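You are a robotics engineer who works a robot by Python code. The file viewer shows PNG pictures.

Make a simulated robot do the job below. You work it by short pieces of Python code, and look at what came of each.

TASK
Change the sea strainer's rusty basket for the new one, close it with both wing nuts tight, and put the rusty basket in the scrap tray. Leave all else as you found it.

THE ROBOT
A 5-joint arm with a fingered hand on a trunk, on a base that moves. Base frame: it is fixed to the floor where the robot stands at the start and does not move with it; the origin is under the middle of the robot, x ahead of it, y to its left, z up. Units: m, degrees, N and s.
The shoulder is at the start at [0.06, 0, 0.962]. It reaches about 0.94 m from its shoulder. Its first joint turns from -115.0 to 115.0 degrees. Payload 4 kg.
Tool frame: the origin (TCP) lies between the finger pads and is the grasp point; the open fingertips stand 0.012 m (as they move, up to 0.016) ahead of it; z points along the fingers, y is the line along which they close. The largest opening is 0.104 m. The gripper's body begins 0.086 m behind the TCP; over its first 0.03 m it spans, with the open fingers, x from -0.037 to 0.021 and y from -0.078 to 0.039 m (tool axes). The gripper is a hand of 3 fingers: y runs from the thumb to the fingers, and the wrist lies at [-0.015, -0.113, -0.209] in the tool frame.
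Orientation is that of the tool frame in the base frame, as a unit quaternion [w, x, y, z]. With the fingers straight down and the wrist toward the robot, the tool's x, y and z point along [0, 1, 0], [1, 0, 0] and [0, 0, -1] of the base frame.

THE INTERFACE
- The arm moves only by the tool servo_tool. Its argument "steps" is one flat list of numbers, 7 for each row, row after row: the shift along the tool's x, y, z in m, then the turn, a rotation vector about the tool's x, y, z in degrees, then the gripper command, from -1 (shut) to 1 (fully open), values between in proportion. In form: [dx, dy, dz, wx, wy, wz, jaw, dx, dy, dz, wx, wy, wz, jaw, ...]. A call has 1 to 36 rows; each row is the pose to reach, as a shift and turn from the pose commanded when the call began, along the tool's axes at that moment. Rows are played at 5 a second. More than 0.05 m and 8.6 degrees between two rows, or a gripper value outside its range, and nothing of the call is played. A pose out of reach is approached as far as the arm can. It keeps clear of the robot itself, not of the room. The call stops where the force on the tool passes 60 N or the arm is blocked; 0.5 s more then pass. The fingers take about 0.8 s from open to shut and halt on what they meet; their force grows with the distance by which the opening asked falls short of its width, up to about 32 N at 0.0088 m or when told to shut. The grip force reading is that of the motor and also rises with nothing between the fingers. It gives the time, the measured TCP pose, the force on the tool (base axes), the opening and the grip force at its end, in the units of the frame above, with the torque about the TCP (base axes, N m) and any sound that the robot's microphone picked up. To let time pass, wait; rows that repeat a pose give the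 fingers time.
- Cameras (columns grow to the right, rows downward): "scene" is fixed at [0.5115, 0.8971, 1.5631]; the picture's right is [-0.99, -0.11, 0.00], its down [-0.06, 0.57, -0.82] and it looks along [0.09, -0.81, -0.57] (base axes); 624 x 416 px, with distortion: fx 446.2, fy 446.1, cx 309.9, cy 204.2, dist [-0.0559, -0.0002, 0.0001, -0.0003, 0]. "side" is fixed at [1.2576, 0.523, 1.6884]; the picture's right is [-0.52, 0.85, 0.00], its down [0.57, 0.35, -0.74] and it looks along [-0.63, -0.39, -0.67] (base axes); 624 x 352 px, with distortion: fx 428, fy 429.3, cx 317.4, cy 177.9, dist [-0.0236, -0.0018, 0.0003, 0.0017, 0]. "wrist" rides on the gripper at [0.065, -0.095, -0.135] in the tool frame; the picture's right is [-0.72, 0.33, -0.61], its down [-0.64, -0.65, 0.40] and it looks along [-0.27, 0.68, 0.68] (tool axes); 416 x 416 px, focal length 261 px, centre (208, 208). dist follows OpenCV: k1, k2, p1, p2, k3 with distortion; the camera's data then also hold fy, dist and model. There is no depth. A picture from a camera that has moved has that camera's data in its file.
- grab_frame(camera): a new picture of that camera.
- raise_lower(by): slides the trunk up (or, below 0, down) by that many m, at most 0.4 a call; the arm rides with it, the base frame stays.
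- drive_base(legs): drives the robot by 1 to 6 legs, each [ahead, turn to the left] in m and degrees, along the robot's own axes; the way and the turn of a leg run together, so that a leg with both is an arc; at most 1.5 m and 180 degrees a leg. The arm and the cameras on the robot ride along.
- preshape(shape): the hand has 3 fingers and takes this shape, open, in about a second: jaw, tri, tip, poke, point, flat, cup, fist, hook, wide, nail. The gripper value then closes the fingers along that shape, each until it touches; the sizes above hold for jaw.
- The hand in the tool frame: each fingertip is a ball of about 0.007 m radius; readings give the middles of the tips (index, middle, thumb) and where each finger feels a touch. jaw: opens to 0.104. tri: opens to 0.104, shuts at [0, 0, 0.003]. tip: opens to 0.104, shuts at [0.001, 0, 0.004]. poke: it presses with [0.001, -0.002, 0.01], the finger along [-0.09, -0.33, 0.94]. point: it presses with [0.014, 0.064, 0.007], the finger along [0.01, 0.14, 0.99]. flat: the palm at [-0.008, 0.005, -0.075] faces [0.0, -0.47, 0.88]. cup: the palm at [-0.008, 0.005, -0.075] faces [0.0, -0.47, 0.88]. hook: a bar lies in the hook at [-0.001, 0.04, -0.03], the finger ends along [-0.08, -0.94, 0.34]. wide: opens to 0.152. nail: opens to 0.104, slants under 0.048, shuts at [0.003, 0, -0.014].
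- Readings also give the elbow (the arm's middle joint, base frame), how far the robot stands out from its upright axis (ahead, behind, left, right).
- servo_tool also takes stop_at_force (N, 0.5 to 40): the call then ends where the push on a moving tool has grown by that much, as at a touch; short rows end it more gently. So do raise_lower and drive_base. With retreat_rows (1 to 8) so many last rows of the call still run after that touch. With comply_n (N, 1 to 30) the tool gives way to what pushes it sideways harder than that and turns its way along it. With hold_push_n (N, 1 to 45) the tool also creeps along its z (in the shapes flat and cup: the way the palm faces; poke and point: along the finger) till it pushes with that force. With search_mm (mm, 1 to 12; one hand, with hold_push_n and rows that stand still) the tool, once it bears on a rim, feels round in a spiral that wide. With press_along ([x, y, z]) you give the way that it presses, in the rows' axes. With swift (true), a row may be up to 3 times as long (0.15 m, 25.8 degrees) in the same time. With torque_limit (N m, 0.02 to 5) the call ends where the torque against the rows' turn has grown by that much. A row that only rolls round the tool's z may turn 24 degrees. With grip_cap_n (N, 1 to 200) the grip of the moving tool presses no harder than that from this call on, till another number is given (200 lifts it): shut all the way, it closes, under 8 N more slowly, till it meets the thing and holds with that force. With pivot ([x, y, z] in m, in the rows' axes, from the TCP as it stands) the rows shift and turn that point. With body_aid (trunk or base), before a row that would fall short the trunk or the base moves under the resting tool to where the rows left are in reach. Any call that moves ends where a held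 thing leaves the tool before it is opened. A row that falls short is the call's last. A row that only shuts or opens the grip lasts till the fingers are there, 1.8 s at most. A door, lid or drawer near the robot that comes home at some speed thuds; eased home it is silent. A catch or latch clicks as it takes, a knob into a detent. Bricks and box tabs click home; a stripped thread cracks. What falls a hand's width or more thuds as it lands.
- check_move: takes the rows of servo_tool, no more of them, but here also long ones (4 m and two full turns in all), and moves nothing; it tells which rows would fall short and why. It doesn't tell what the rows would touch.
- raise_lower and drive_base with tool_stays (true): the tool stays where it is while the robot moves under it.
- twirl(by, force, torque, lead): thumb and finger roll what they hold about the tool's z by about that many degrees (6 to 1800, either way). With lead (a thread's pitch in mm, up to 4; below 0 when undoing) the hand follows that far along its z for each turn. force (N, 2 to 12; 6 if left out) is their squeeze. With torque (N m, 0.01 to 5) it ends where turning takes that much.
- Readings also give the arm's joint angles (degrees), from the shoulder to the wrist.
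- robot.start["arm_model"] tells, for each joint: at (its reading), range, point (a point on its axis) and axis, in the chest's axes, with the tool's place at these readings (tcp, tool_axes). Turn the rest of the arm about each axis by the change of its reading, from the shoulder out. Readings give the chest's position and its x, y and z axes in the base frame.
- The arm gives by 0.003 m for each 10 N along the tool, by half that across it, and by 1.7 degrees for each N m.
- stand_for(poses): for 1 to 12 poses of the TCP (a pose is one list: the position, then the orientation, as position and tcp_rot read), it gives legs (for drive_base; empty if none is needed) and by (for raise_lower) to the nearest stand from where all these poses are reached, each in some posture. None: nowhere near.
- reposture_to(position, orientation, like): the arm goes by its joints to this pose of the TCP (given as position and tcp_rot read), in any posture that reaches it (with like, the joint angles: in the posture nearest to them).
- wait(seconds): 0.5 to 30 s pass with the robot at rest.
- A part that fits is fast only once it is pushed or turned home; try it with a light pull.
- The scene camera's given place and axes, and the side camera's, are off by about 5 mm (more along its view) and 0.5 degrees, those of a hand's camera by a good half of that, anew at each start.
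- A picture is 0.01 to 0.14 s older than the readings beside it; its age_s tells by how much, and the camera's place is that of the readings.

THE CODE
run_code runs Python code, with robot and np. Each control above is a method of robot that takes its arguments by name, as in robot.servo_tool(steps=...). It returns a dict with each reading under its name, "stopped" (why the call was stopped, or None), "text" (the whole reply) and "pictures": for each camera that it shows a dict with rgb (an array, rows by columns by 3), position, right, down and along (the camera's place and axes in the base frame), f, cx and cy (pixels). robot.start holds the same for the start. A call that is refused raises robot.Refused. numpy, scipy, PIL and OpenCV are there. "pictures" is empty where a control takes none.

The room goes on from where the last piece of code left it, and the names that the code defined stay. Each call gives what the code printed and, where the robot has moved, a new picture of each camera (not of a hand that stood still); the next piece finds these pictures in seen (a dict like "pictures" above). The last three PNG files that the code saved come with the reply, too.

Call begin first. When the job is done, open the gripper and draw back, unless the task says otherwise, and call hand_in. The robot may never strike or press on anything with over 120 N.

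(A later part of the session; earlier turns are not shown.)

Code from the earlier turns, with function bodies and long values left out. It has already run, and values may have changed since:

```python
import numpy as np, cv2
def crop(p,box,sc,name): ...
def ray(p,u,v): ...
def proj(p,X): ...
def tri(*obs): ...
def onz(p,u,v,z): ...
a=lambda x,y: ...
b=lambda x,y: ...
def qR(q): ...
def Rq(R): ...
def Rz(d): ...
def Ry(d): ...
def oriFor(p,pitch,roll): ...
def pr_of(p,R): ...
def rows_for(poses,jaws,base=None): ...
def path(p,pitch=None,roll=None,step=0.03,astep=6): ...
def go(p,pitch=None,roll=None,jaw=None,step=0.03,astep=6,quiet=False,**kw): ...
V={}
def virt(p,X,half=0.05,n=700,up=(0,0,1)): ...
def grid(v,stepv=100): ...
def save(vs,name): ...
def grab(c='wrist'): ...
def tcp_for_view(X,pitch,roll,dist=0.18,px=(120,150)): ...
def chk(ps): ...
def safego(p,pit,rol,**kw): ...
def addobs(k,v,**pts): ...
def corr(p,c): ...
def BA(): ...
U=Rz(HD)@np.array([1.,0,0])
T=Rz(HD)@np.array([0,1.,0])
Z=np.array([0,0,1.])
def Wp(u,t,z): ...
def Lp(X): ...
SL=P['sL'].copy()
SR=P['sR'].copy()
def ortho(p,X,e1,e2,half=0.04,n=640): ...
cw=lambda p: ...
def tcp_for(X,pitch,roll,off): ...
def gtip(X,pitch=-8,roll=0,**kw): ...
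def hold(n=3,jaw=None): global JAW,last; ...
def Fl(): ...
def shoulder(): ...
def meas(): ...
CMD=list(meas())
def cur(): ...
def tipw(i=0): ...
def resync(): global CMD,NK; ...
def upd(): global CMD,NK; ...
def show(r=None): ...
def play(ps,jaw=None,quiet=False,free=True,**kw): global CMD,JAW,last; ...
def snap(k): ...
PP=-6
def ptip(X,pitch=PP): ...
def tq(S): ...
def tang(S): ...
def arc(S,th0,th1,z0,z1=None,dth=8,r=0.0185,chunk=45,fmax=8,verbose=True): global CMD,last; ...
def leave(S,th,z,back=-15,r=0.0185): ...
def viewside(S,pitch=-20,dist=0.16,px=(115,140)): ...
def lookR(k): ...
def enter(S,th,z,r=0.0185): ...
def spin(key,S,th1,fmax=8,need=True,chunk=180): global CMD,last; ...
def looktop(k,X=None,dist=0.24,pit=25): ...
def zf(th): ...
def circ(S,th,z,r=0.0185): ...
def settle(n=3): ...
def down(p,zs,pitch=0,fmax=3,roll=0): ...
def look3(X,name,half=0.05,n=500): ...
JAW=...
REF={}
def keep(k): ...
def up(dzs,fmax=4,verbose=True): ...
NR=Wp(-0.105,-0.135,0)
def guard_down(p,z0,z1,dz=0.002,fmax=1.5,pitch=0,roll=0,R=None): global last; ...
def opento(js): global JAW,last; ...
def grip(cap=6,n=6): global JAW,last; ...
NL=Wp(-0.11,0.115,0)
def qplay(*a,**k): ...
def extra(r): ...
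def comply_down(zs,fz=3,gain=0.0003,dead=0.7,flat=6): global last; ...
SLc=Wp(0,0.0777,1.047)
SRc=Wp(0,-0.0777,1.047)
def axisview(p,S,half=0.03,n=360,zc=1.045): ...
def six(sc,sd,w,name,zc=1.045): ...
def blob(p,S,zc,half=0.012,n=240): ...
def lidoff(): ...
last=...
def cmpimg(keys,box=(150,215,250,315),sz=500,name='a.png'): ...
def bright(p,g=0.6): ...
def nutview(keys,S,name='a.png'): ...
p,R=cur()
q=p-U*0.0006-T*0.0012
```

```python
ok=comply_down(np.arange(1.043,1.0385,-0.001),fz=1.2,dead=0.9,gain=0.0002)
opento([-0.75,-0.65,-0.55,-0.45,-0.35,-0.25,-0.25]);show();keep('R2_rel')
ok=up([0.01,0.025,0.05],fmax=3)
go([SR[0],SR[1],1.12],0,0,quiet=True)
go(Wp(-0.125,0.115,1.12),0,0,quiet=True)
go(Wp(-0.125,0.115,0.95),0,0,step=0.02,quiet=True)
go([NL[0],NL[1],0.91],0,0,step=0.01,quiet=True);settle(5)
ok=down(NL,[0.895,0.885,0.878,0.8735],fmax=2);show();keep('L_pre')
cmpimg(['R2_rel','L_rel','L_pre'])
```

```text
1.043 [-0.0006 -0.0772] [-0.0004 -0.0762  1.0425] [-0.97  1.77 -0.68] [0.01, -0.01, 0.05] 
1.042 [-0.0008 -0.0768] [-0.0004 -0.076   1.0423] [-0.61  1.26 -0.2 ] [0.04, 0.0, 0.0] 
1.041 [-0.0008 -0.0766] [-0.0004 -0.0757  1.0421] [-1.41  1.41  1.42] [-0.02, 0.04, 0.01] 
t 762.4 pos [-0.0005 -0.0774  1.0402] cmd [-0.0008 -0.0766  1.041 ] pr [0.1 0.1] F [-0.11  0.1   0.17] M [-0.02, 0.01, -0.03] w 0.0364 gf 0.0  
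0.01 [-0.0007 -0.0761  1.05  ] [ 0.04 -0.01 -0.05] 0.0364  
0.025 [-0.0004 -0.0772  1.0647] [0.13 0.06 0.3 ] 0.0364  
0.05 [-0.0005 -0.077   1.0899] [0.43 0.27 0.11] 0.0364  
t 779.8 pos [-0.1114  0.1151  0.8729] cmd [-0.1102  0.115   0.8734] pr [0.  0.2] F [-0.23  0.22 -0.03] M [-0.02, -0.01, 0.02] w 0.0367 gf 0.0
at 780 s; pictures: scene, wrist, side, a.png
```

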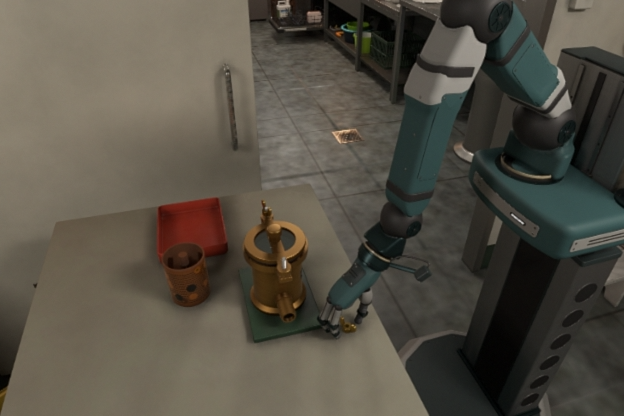

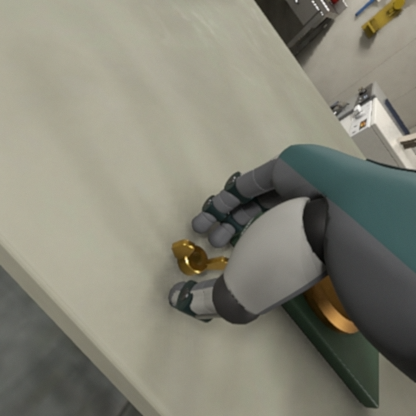

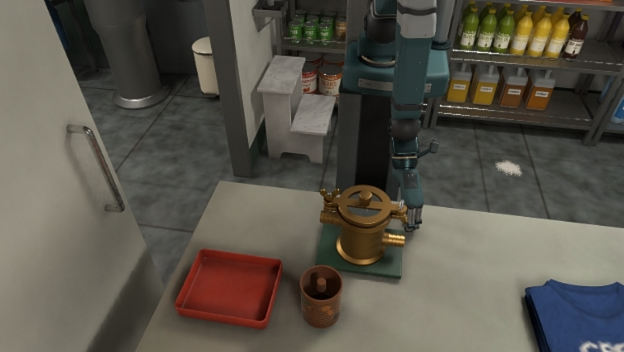

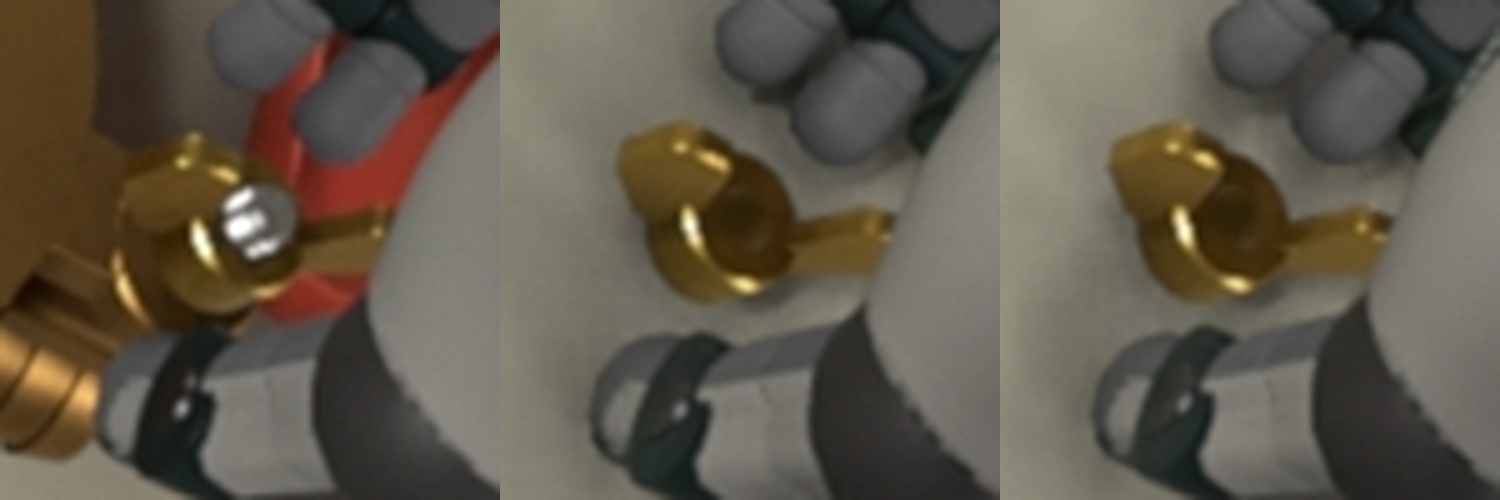

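```python
p,R=cur();NL2=NL+R[:,0]*0.001+R[:,1]*0.001
ok=down(NL2,[0.8722],fmax=2);show()
grip(cap=6);keep('L2_on')
ok=up([0.003,0.01,0.03],fmax=3)
go(Wp(-0.12,0.115,0.94),0,0,step=0.015,quiet=True)
go(Wp(-0.12,0.115,1.10),0,0,step=0.02,quiet=True)
go([SL[0],SL[1],1.10],0,0,step=0.015,quiet=True)
go([SL[0],SL[1],1.08],0,0,step=0.01,quiet=True);settle(5)
down(SL+U*0.0008,[1.071,1.065]);show();keep('L2_over');print(last['fingertips'])
nutview(['L_on','L_up','L2_over'],SLc)
six(grab('scene'),grab('side'),None,'b.png',zc=1.055)
```

```text
t 780.5 pos [-0.1087  0.117   0.8724] cmd [-0.1092  0.1163  0.8722] pr [0.1 0.1] F [-0.23 -0.16  1.35] M [0.05, 0.01, 0.01] w 0.037 gf 0.1  
t 783.1 pos [-0.1092  0.117   0.8725] cmd [-0.1092  0.1163  0.8722] pr [0.1 0.1] F [-0.45  0.29  2.06] M [-0.05, 0.07, 0.03] w 0.0087 gf 6.1  
[[0.0089, 0.0102, 0.0038], [-0.0089, 0.0123, 0.0033], [0.0003, -0.0149, 0.0037]]
0.003 [-0.1091  0.1162  0.8746] [ 0.22  0.34 -0.15] 0.0087  
0.01 [-0.109   0.1156  0.882 ] [-0.05  0.1  -0.3 ] 0.0087  
0.03 [-0.1091  0.1164  0.9016] [ 0.07 -0.18 -0.1 ] 0.0087  
t 797.2 pos [0.0005 0.0777 1.0643] cmd [0.0007 0.078  1.0649] pr [ 0.2 -0.3] F [ 0.01  0.02 -0.54] M [0.01, -0.01, -0.02] w 0.0086 gf 6.1  
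[[0.0089, 0.0102, 0.0038], [-0.0082, 0.0108, 0.0039], [0.0014, -0.0134, 0.0028]]
[-0.4611 -0.8874]
[-0.9765  0.2157] [0.121  0.9927] [-0.9854  0.17  ] [-0.1115  0.9938]
at 797 s; pictures: scene, wrist, side, a.png, b.png
```

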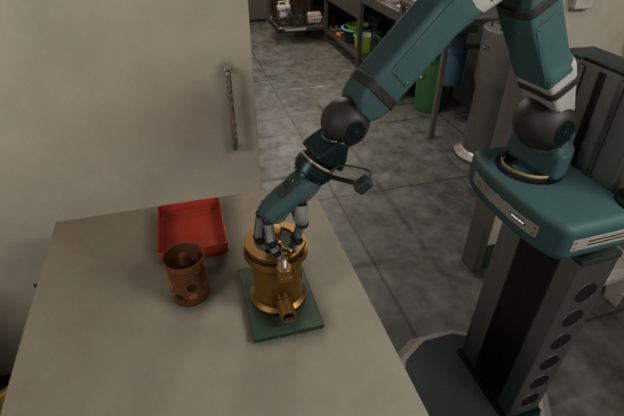

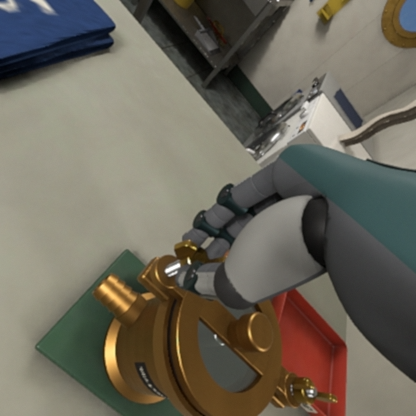

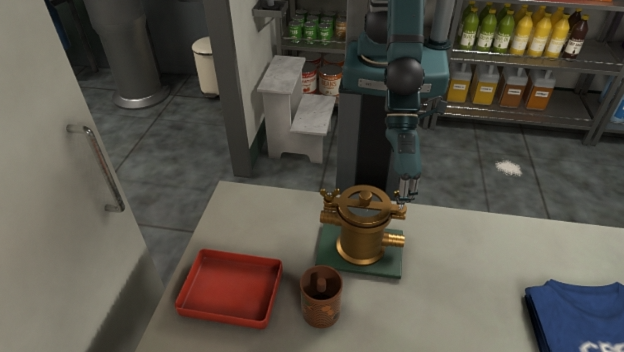

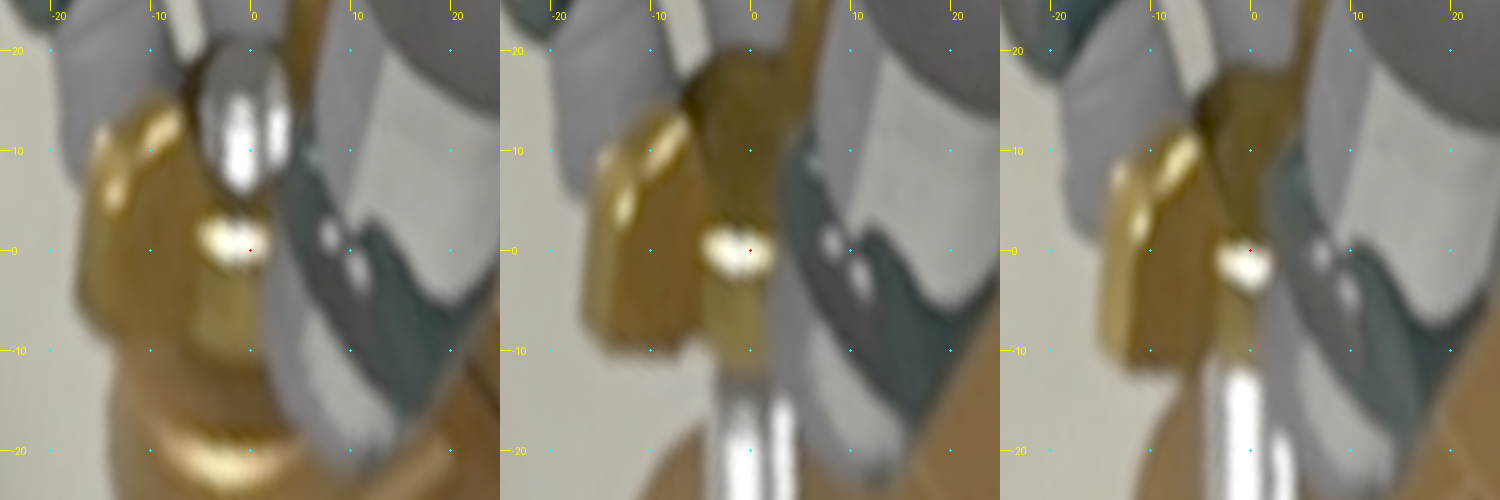

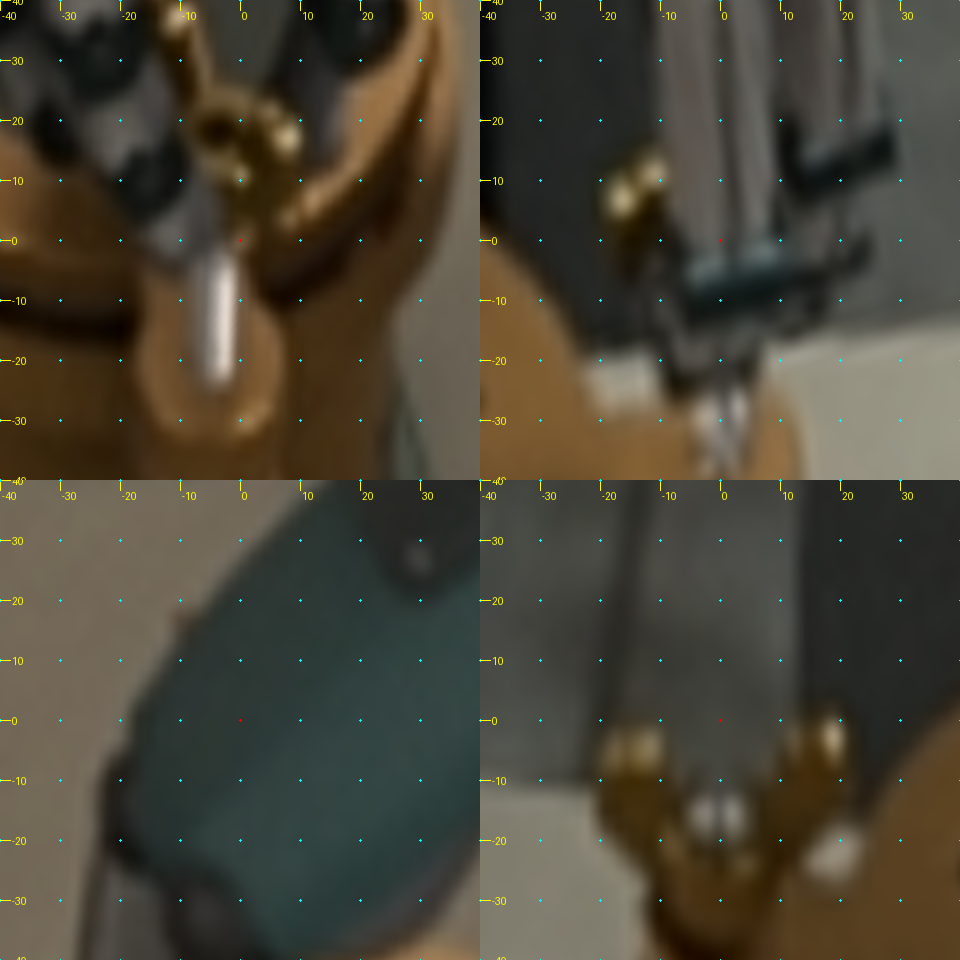

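```python
p,R=cur();q=p+U*0.0009+T*0.0007;q[2]=1.063
play([(q,oriFor(q,0,0))]*3,free=False,quiet=True);keep('L2_b')
ok=comply_down(np.arange(1.061,1.0385,-0.001),fz=1.4,dead=0.9,gain=0.0002);keep('L2_c')
nutview(['L_on','L2_b','L2_c'],SLc)
```

```text
1.061 [0.0016 0.0787] [0.0005 0.0785 1.061 ] [-0.1   0.33 -0.5 ] [0.01, -0.01, -0.02] 
1.06 [0.0016 0.0787] [0.0018 0.0783 1.0595] [ 0.61  0.21 -0.34] [-0.01, -0.03, 0.0] 
1.059 [0.0016 0.0787] [0.0016 0.0787 1.0592] [-0.03 -0.22 -0.37] [0.0, 0.0, -0.03] 
1.058 [0.0016 0.0787] [0.0021 0.0782 1.0581] [-0.39  0.42 -0.1 ] [0.03, 0.05, 0.0] 
1.057 [0.0016 0.0787] [0.0008 0.0778 1.0584] [-0.04  0.54  1.13] [0.0, 0.02, -0.03] 
1.056 [0.0016 0.0787] [0.0002 0.0782 1.0551] [0.36 2.3  0.46] [0.05, 0.05, 0.01] 
1.055 [0.0016 0.0791] [0.0008 0.0786 1.0542] [-0.41  1.67 -0.07] [0.01, 0.02, -0.04] 
1.054 [0.0016 0.0795] [0.0008 0.0786 1.0542] [-0.19  0.83 -0.06] [-0.02, 0.0, -0.01] 
1.053 [0.0016 0.0795] [0.0018 0.0786 1.0535] [-0.36  0.48 -0.16] [-0.01, 0.04, -0.02] 
1.052 [0.0016 0.0795] [0.0015 0.0789 1.0524] [-0.75  1.18  0.25] [0.02, 0.01, -0.03] 
1.051 [0.0016 0.0797] [0.0016 0.079  1.0522] [-0.07  0.37 -0.63] [0.0, -0.02, 0.01] 
1.05 [0.0016 0.0797] [0.0013 0.0775 1.0509] [ 0.21  0.28 -0.14] [0.01, 0.01, 0.06] 
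1.049 [0.0016 0.0797] [0.001  0.0791 1.0494] [ 0.17 -0.13 -0.27] [0.0, 0.02, 0.01] 
1.048 [0.0016 0.0797] [0.0011 0.079  1.0476] [-0.01  0.29 -0.29] [-0.03, 0.01, 0.04] 
1.047 [0.0016 0.0797] [0.0011 0.079  1.0476] [-0.01  0.22 -0.14] [-0.03, 0.0, -0.03] 
1.046 [0.0016 0.0797] [0.0012 0.0791 1.0468] [ 0.17  1.24 -0.29] [0.03, -0.03, 0.0] 
1.045 [0.0016 0.08  ] [0.0005 0.079  1.0454] [-0.15  0.14 -0.5 ] [0.04, -0.01, -0.01] 
1.044 [0.0016 0.08  ] [0.0015 0.0793 1.0443] [-0.32  0.31 -0.4 ] [0.0, -0.02, -0.02] 
1.043 [0.0016 0.08  ] [0.0016 0.0794 1.0441] [-0.31  0.12 -0.21] [0.0, 0.01, 0.01] 
1.042 [0.0016 0.08  ] [0.0024 0.0803 1.0421] [-0.67  0.34 -0.32] [-0.02, 0.0, 0.03] 
1.041 [0.0016 0.08  ] [0.0022 0.08   1.0417] [-0.02  2.03  1.09] [0.0, 0.04, -0.04] 
1.04 [0.0016 0.0804] [0.0011 0.0791 1.0406] [0.31 0.92 3.73] [0.04, -0.02, -0.02] 
[-0.4773 -0.8787]
at 813 s; pictures: scene, wrist, side, a.png
```

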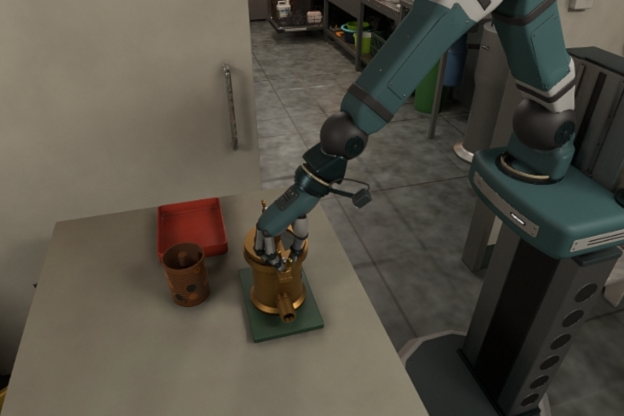

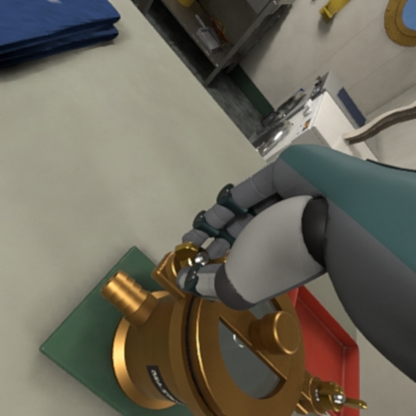

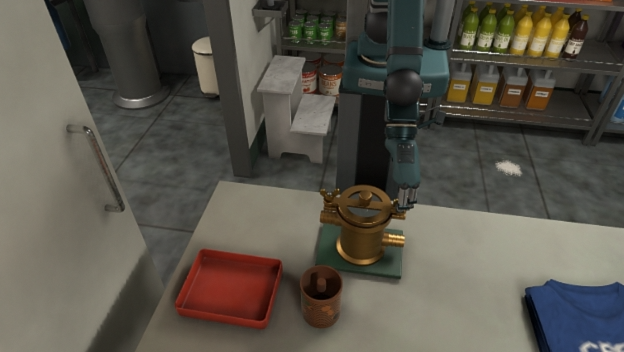

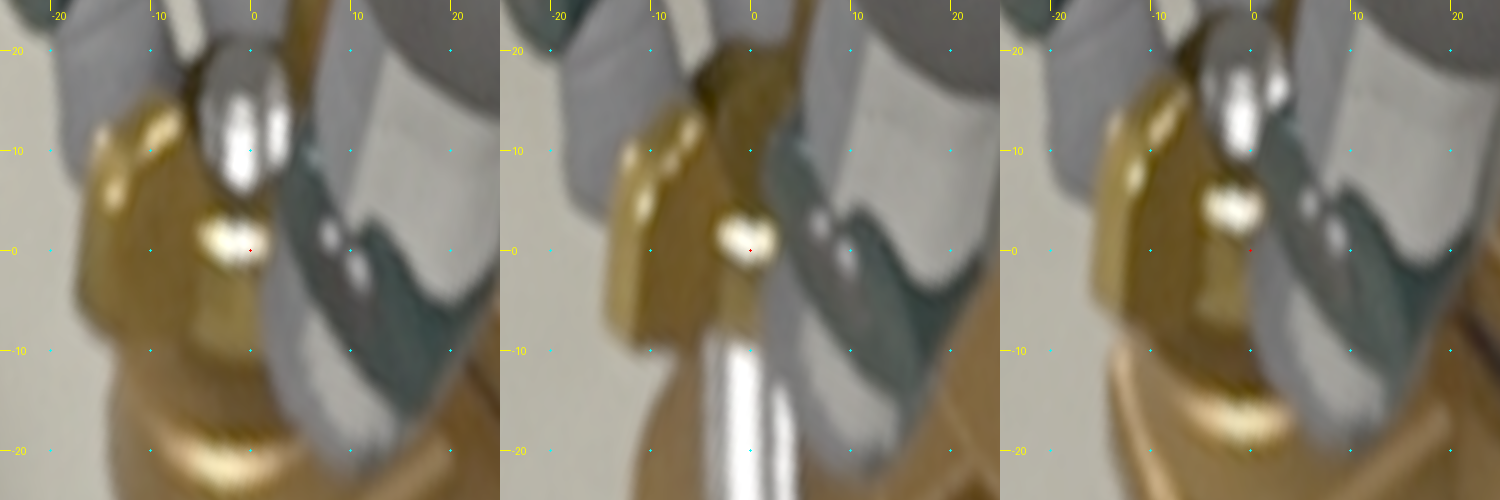

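```python
opento([-0.75,-0.65,-0.55,-0.45,-0.35,-0.25,-0.25]);show()
ok=up([0.01,0.025,0.05],fmax=3)
go([SL[0],SL[1],1.14],0,0,quiet=True)
last=robot.servo_tool(steps=[0,0,0,0,0,0,JAW],grip_cap_n=200)
last=robot.preshape(shape='poke');JAW=1;hold(6);print(last['fingertips'])
def topnuts(k,name='a.png'):
    p=tcp_for_view(Wp(0,0,1.05),25,0,0.27,(125,150));p0,_=cur()
    if p0[2]<1.11: go([p0[0],p0[1],1.11],quiet=True)
    safego(p,25,0);hold(2);snap(k);v=cw(V[k])
    save([ortho(v,SL+Z*0.005,-T,U),ortho(v,SR+Z*0.005,-T,U)],name)
topnuts(50);print(last['fingertips'])
```

```text
t 816.7 pos [0.001  0.0792 1.0405] cmd [0.0016 0.0804 1.04  ] pr [ 0.1 -0.1] F [0.18 0.1  0.42] M [0.04, -0.01, -0.01] w 0.0369 gf 0.0  
0.01 [0.0014 0.0801 1.05  ] [ 0.1  -0.1   0.56] 0.0369  
0.025 [0.0009 0.0791 1.0668] [-0.25  0.03  0.46] 0.0369  
0.05 [0.0006 0.0789 1.0909] [-0.03  0.29  0.4 ] 0.0369  
[[0.0022, 0.0007, 0.0028], [-0.0087, -0.0038, -0.0467], [0.0064, -0.0033, -0.0407]]
[[0.0022, 0.0007, 0.0028], [-0.0087, -0.0038, -0.0467], [0.0064, -0.0033, -0.0407]]
at 827 s; pictures: scene, wrist, side, a.png
```

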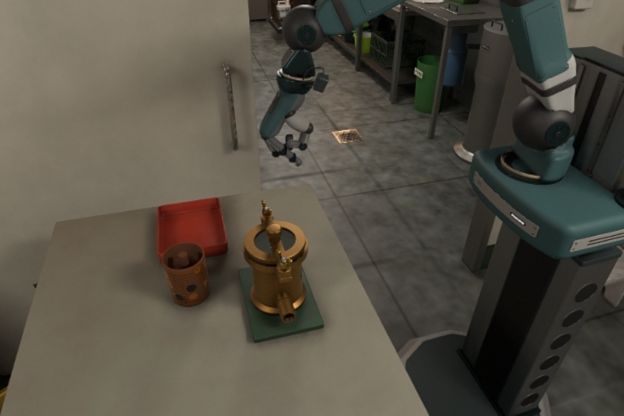

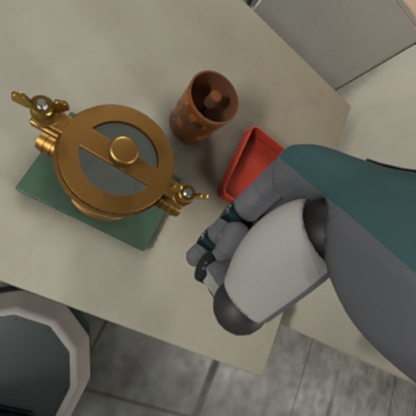

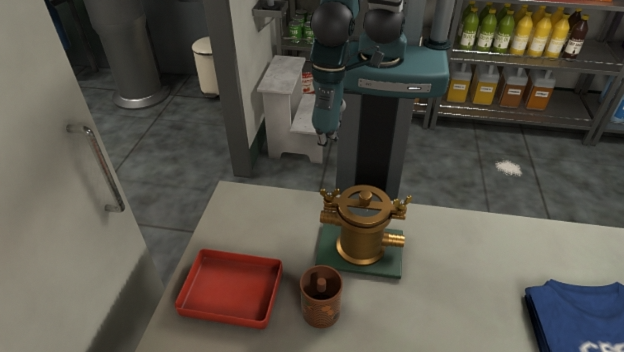

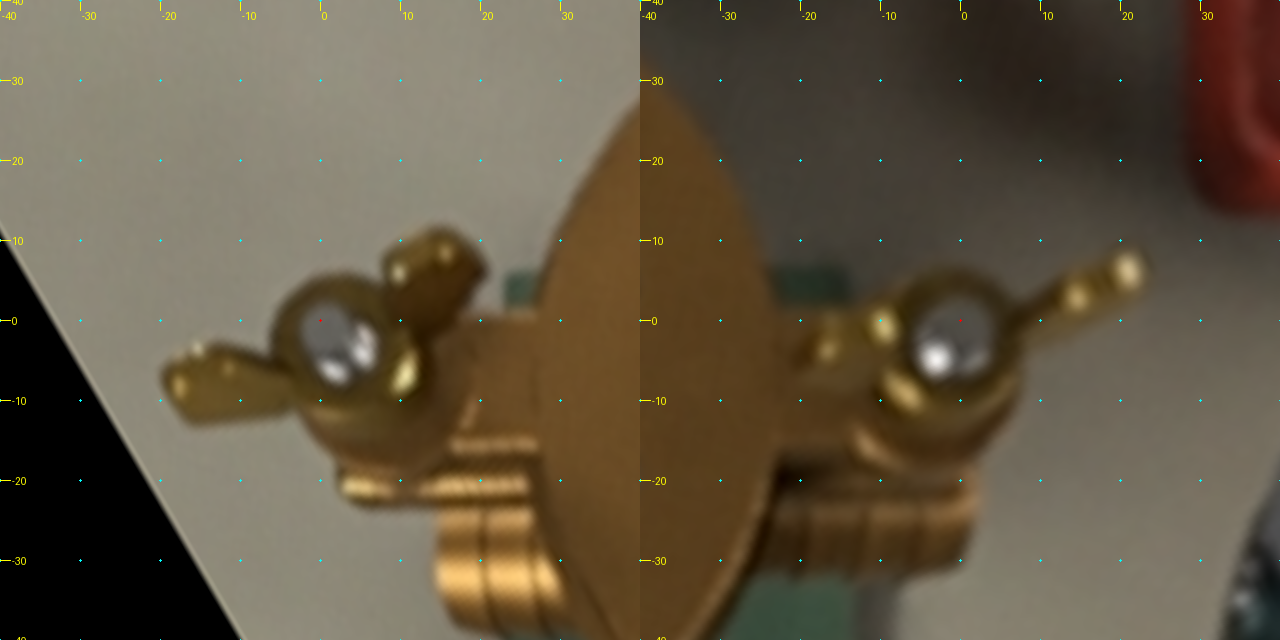

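```python
POKE=np.array([0.0024,0.0,0.003])
SLx=Wp(0.0008,0.0786,1.046);SRx=Wp(-0.0002,-0.0774,1.046)
start={'R':132,'L':144};now=dict(start)
def zt(key,th): return max(1.0405,1.0455-0.00125*(start[key]-th)/360)
go(Wp(0,-0.06,1.12),PP,0,quiet=True)
if enter(SRx,165,zt('R',132)):
    now['R']=arc(SRx,165,132-360,zt('R',132),zt('R',132-360),dth=7.5,chunk=30,fmax=7)
print(now)
```

```text
135 (142.0, 20.0) [-1.29 -0.25  0.42] -0.02 T 
106 (104.0, 18.1) [-3.28 -0.42  0.71] -0.059 T 
76 (74.0, 18.1) [-2.49  0.96  0.31] -0.048 T 
46 (38.0, 20.4) [-1.24  1.74  0.36] -0.044 T 
17 (20.0, 18.2) [ 1.74  1.14 -1.81] -0.009 T 
-13 (-10.0, 15.7) [ 4.09  1.7  -2.83] -0.038 T 
-43 (-57.0, 12.4) [ 2.77  2.12 -0.11] -0.043 T 
-72 (-94.0, 14.8) [2.75 0.19 0.04] -0.04 T 
-102 (-126.0, 18.4) [ 2.38 -0.92 -0.45] -0.045 T 
-132 (-150.0, 22.1) [ 1.93 -2.09  0.23] -0.061 T 
-161 (-170.0, 27.6) [-0.43 -2.12  0.87] -0.055 T 
-191 (170.0, 27.7) [-1.31 -1.93  1.7 ] -0.059 T 
-221 (145.0, 25.0) [-2.06 -1.06  1.95] -0.051 T 
-228 (143.0, 26.9) [-2.18 -1.56  0.56] -0.069 T 
{'R': np.float64(-228.0), 'L': 144}
at 854 s; pictures: scene, wrist, side
```

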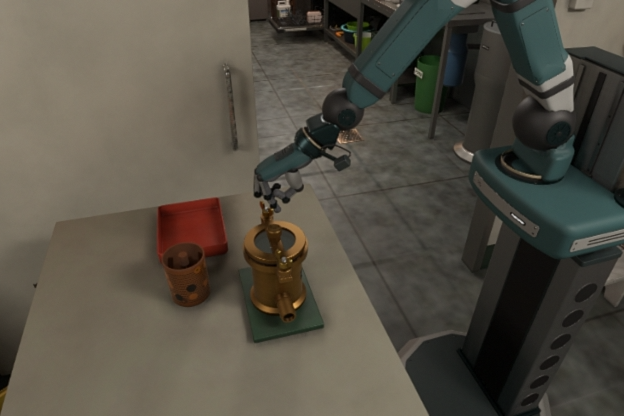

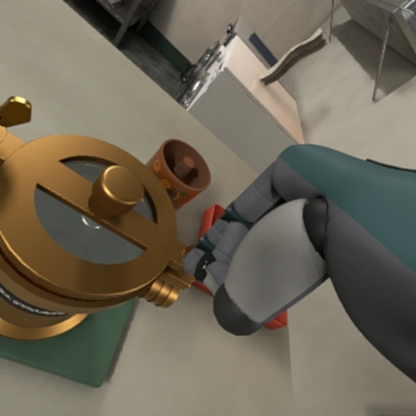

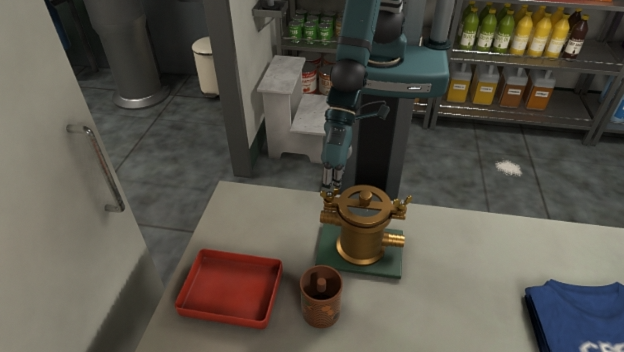

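```python
print(last['fingertips'],last.get('touch'))
leave(SRx,now['R'],zt('R',now['R']),back=20);print(last['fingertips'])
im=lookR(51)
topnuts(52,'a.png');im.save('b.png')
```

```text
[[0.0039, -0.0082, -0.0014], [-0.0087, -0.0038, -0.0467], [0.006, -0.0036, -0.0409]] [[0.0055, 0.0032, -0.0044], None, None]
[[0.0033, 0.0003, 0.0023], [-0.0087, -0.0038, -0.0467], [0.0066, -0.0035, -0.0414]]
at 864 s; pictures: scene, wrist, side, a.png, b.png
```

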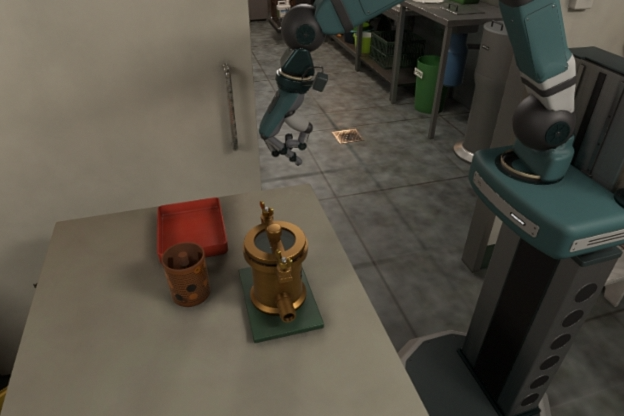

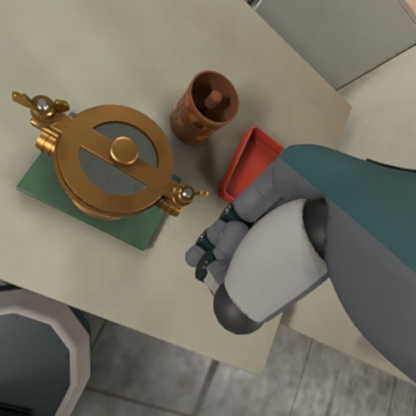

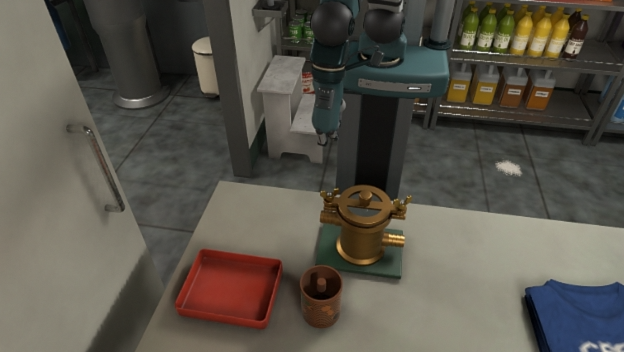

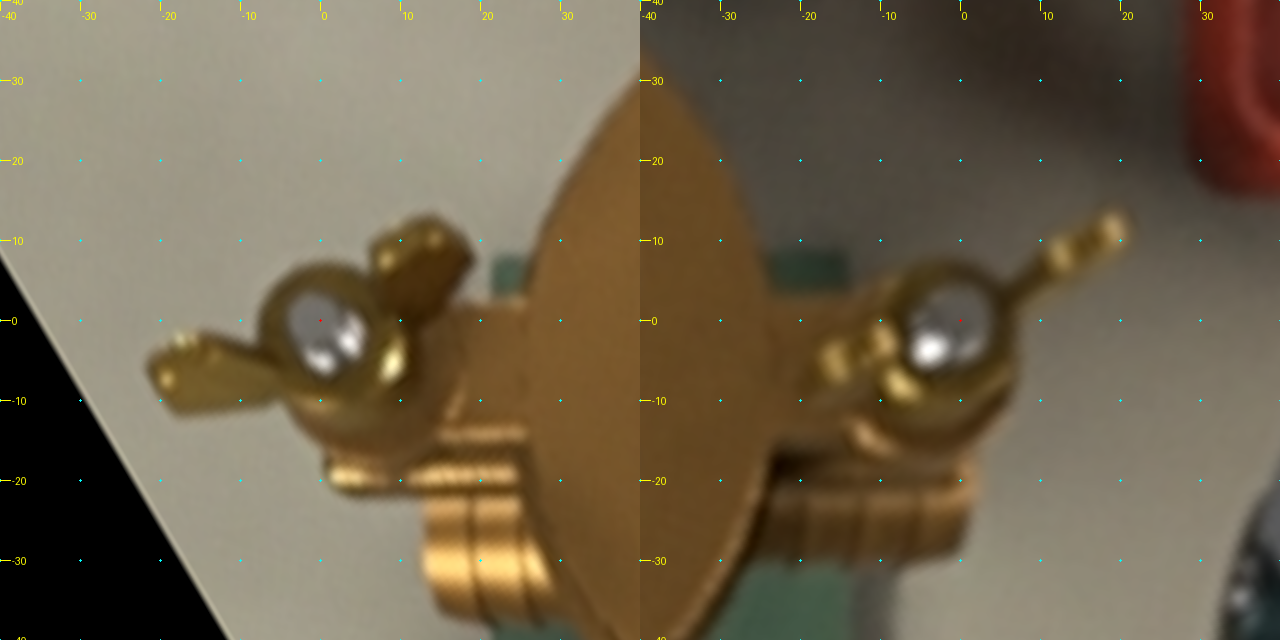

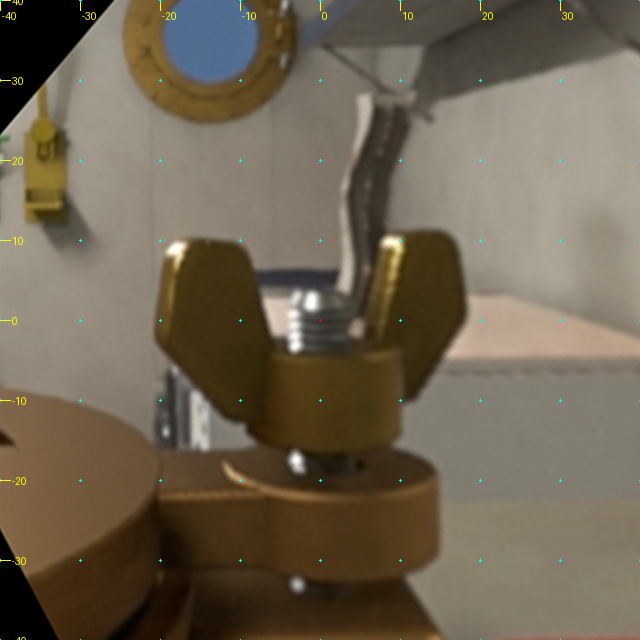

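```python
LAG=28
W0={'R':104,'L':116};WG={'R':-245.,'L':116.};SS={'R':SRx,'L':SLx}
def zw(key,w): return max(1.0405,1.0452-0.00125*(W0[key]-w)/360)
def stroke(key,maxturn=180,chunk=45,dth=7.5,tmax=0.12,fmax=9,end=-170):
    global last,CMD
    S=SS[key];w=WG[key];wp=(w+10)%180-190      # wing in (-190,-10]
    if wp<-185: wp+=180
    z=zw(key,w);a0=wp+LAG+25;a1=max(end,wp+LAG-maxturn)
    gtip(circ(S,a0,1.072),PP,step=0.015,quiet=True)
    for dz in(0.014,0.006,0):
        gtip(circ(S,a0,z+dz),PP,step=0.005,quiet=True)
        if np.linalg.norm(Fl())>3: print('contact on entry',dz,Fl());gtip(circ(S,a0,1.072),PP,quiet=True);return None
    arc(S,a0,wp+LAG+4,z,verbose=False);a=wp+LAG+4;log=[]
    while a>a1+0.5:
        b=max(a1,a-chunk);a=arc(S,a,b,z,dth=dth,chunk=chunk,verbose=False,fmax=99)
        ang,rad=tang(S);log.append((int(a),int(ang),rad,-tq(S)))
        if -tq(S)>tmax or np.linalg.norm(Fl())>fmax or last['stopped']: break
    ang=a+((tang(S)[0]-a+180)%360-180)
    if -tq(S)>0.02: WG[key]=w+(min(ang-LAG,wp)-wp)
    else: WG[key]=w+(a-LAG-wp)
    print(key,'turns',round((W0[key]-WG[key])/360,2),log)
    bk=max(a,ang)+15
    play([ptip(circ(S,(a+bk)/2,z)),ptip(circ(S,bk,z))],quiet=True,free=False)
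    gtip(circ(S,bk,1.072),PP,step=0.008,quiet=True)
    return log
go(Wp(0,-0.06,1.12),PP,0,quiet=True)
for i in range(5):
    lg=stroke('R')
    if lg is None or lg[-1][3]>0.1:break
gtip(circ(SRx,180,1.095),PP,quiet=True);gtip(circ(SLx,0,1.095),PP,quiet=True)
for i in range(2):
    lg=stroke('L')
    if lg is None or lg[-1][3]>0.1:break
topnuts(53);print(WG,{k:WG[k]%180 for k in WG})
```

```text
R turns 1.32 [(-78, -71, 20.0, 0.041), (-123, -120, 19.1, 0.048), (-168, -166, 19.1, 0.036), (-170, -164, 16.6, 0.044)]
R turns 1.81 [(-25, -22, 22.7, 0.041), (-70, -69, 19.3, 0.031), (-115, -107, 19.0, 0.026), (-160, -154, 18.7, 0.051), (-164, -158, 17.3, 0.049)]
R turns 2.31 [(-19, -18, 22.1, 0.044), (-64, -62, 19.5, 0.044), (-109, -106, 18.2, 0.045), (-154, -146, 18.0, 0.053), (-158, -161, 19.0, 0.054)]
R turns 2.82 [(-22, -23, 22.1, 0.056), (-67, -65, 19.9, 0.042), (-112, -105, 18.7, 0.048), (-157, -152, 18.7, 0.052), (-161, -162, 17.7, 0.057)]
R turns 3.32 [(-23, -16, 18.2, 0.039), (-68, -63, 19.1, 0.03), (-113, -115, 19.0, 0.054), (-158, -153, 17.2, 0.045), (-162, -162, 16.5, 0.052)]
L turns 0.38 [(-77, -66, 19.4, 0.05), (-122, -123, 20.5, 0.05), (-167, -171, 19.1, 0.064), (-170, -171, 18.4, 0.043)]
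L turns 0.87 [(-32, -27, 20.3, 0.042), (-77, -62, 21.1, 0.045), (-122, -122, 17.3, 0.036), (-167, -164, 16.0, 0.057), (-170, -169, 17.6, 0.054)]
{'R': np.float64(-1090.0), 'L': np.float64(-197.0)} {'R': np.float64(170.0), 'L': np.float64(163.0)}
at 976 s; pictures: scene, wrist, side, a.png
```

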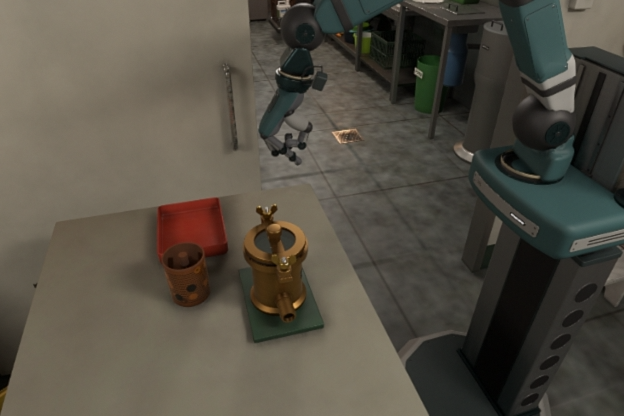

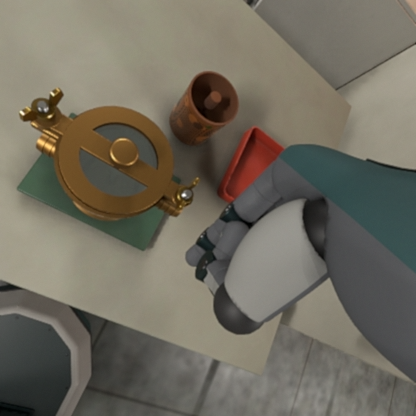

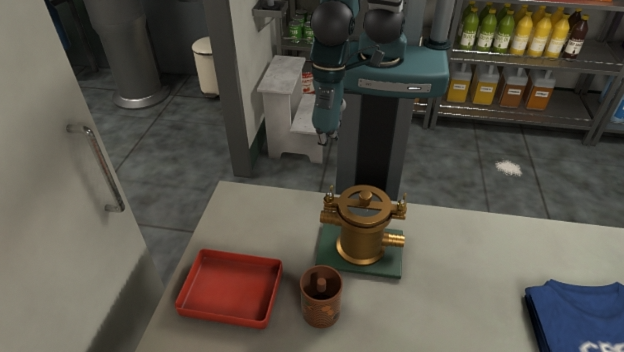

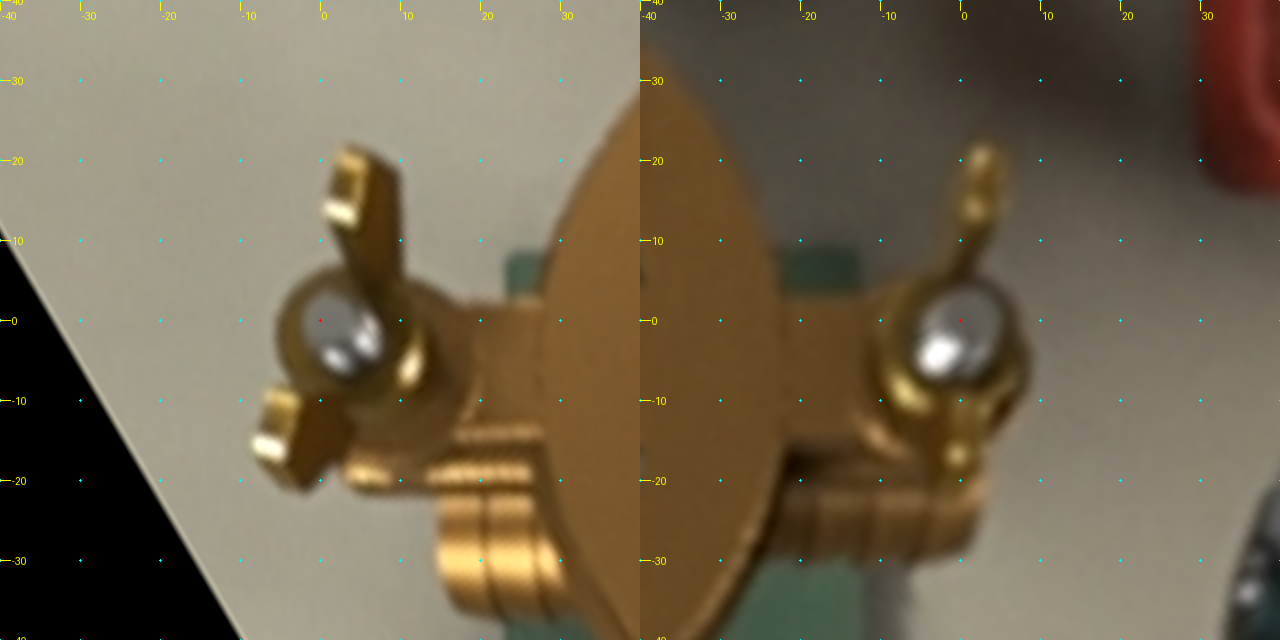

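```python
WG['R']=-1086.
go(Wp(0,0.06,1.12),PP,0,quiet=True)
for i in range(5):
    lg=stroke('L')
    if lg is None or lg[-1][3]>0.1:break
def cross(to):
    p,_=cur();go([p[0],p[1],1.095],quiet=True);gtip(circ(SS[to],0,1.095),PP,quiet=True)
lg=stroke('L',chunk=20,dth=6.7,tmax=0.11)
cross('R');lg=stroke('R',chunk=20,dth=6.7,tmax=0.11)
print(WG)
```

```text
L turns 1.37 [(-30, -28, 19.7, 0.053), (-75, -66, 19.7, 0.023), (-120, -108, 18.7, 0.046), (-165, -166, 19.7, 0.056), (-169, -168, 20.2, 0.048)]
L turns 1.86 [(-29, -23, 21.0, 0.054), (-74, -75, 21.2, 0.035), (-119, -114, 19.1, 0.042), (-164, -161, 18.7, 0.065), (-168, -167, 19.9, 0.054)]
L turns 2.35 [(-28, -25, 22.4, 0.045), (-73, -67, 20.5, 0.05), (-118, -116, 19.6, 0.047), (-163, -157, 17.3, 0.056), (-167, -162, 15.1, 0.044)]
L turns 2.86 [(-23, -23, 22.0, 0.028), (-68, -64, 19.1, 0.044), (-113, -116, 19.9, 0.044), (-158, -154, 17.6, 0.054), (-162, -164, 16.0, 0.04)]
L turns 3.34 [(-25, -21, 20.4, 0.044), (-70, -73, 19.0, 0.044), (-115, -110, 19.2, 0.047), (-160, -156, 17.9, 0.056), (-164, -160, 18.1, 0.054)]
L turns 3.85 [(4, 2, 17.4, 0.043), (-16, -16, 22.2, 0.028), (-36, -50, 13.9, 0.05), (-56, -76, 14.9, 0.048), (-76, -91, 19.2, 0.054), (-96, -102, 19.7, 0.036), (-116, -131, 24.1, 0.041), (-136, -148, 24.0, 0.034), (-156, -159, 23.3, 0.049), (-160, -162, 22.5, 0.048)]
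R turns 3.82 [(6, 2, 17.1, 0.048), (-14, -17, 20.1, 0.034), (-34, -40, 12.9, 0.031), (-54, -78, 15.4, 0.04), (-74, -90, 15.6, 0.042), (-94, -114, 17.5, 0.053), (-114, -131, 20.1, 0.053), (-134, -147, 22.9, 0.048), (-154, -162, 21.8, 0.048), (-158, -164, 22.9, 0.062)]
{'R': np.float64(-1272.0), 'L': np.float64(-1270.0)}
at 1095 s; pictures: scene, wrist, side
```

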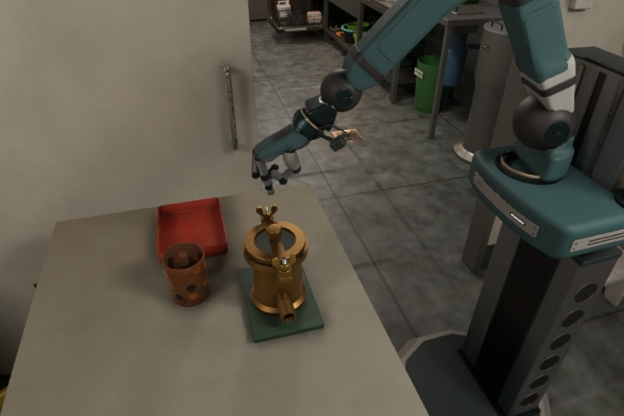

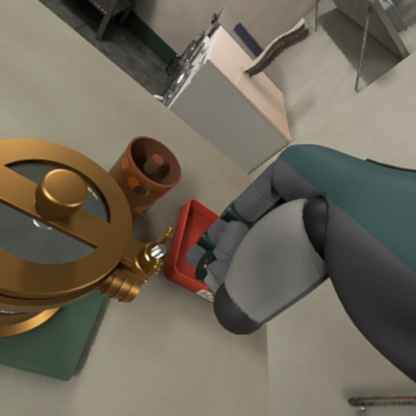

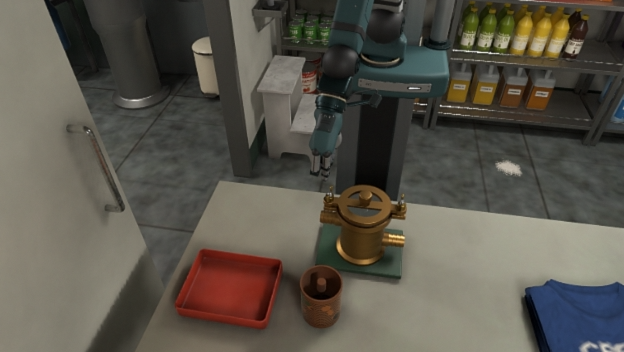

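```python
lg=stroke('R',chunk=10,dth=10,tmax=0.11,fmax=12)
cross('L');lg=stroke('L',chunk=10,dth=10,tmax=0.11,fmax=12)
topnuts(54);print(WG,{k:WG[k]%180 for k in WG})
```

```text
R turns 4.15 [(10, 12, 17.5, 0.044), (0, -2, 18.0, 0.042), (-10, -13, 17.5, 0.048), (-20, -24, 18.1, 0.048), (-30, -30, 18.4, 0.048), (-40, -40, 23.6, 0.053), (-50, -51, 20.1, 0.035), (-60, -58, 21.3, 0.053), (-70, -65, 19.5, 0.06), (-80, -75, 19.0, 0.06), (-90, -79, 20.3, 0.089), (-100, -86, 20.0, 0.104), (-110, -97, 18.0, 0.107), (-120, -102, 19.2, 0.125)]
L turns 4.02 [(12, 12, 20.9, 0.077), (2, 4, 23.9, 0.093), (-8, -10, 26.7, 0.057), (-18, -17, 24.2, 0.065), (-28, -23, 19.0, 0.075), (-38, -43, 17.9, 0.113)]
{'R': np.float64(-1390.0), 'L': np.float64(-1331.0)} {'R': np.float64(50.0), 'L': np.float64(109.0)}
at 1133 s; pictures: scene, wrist, side, a.png
```

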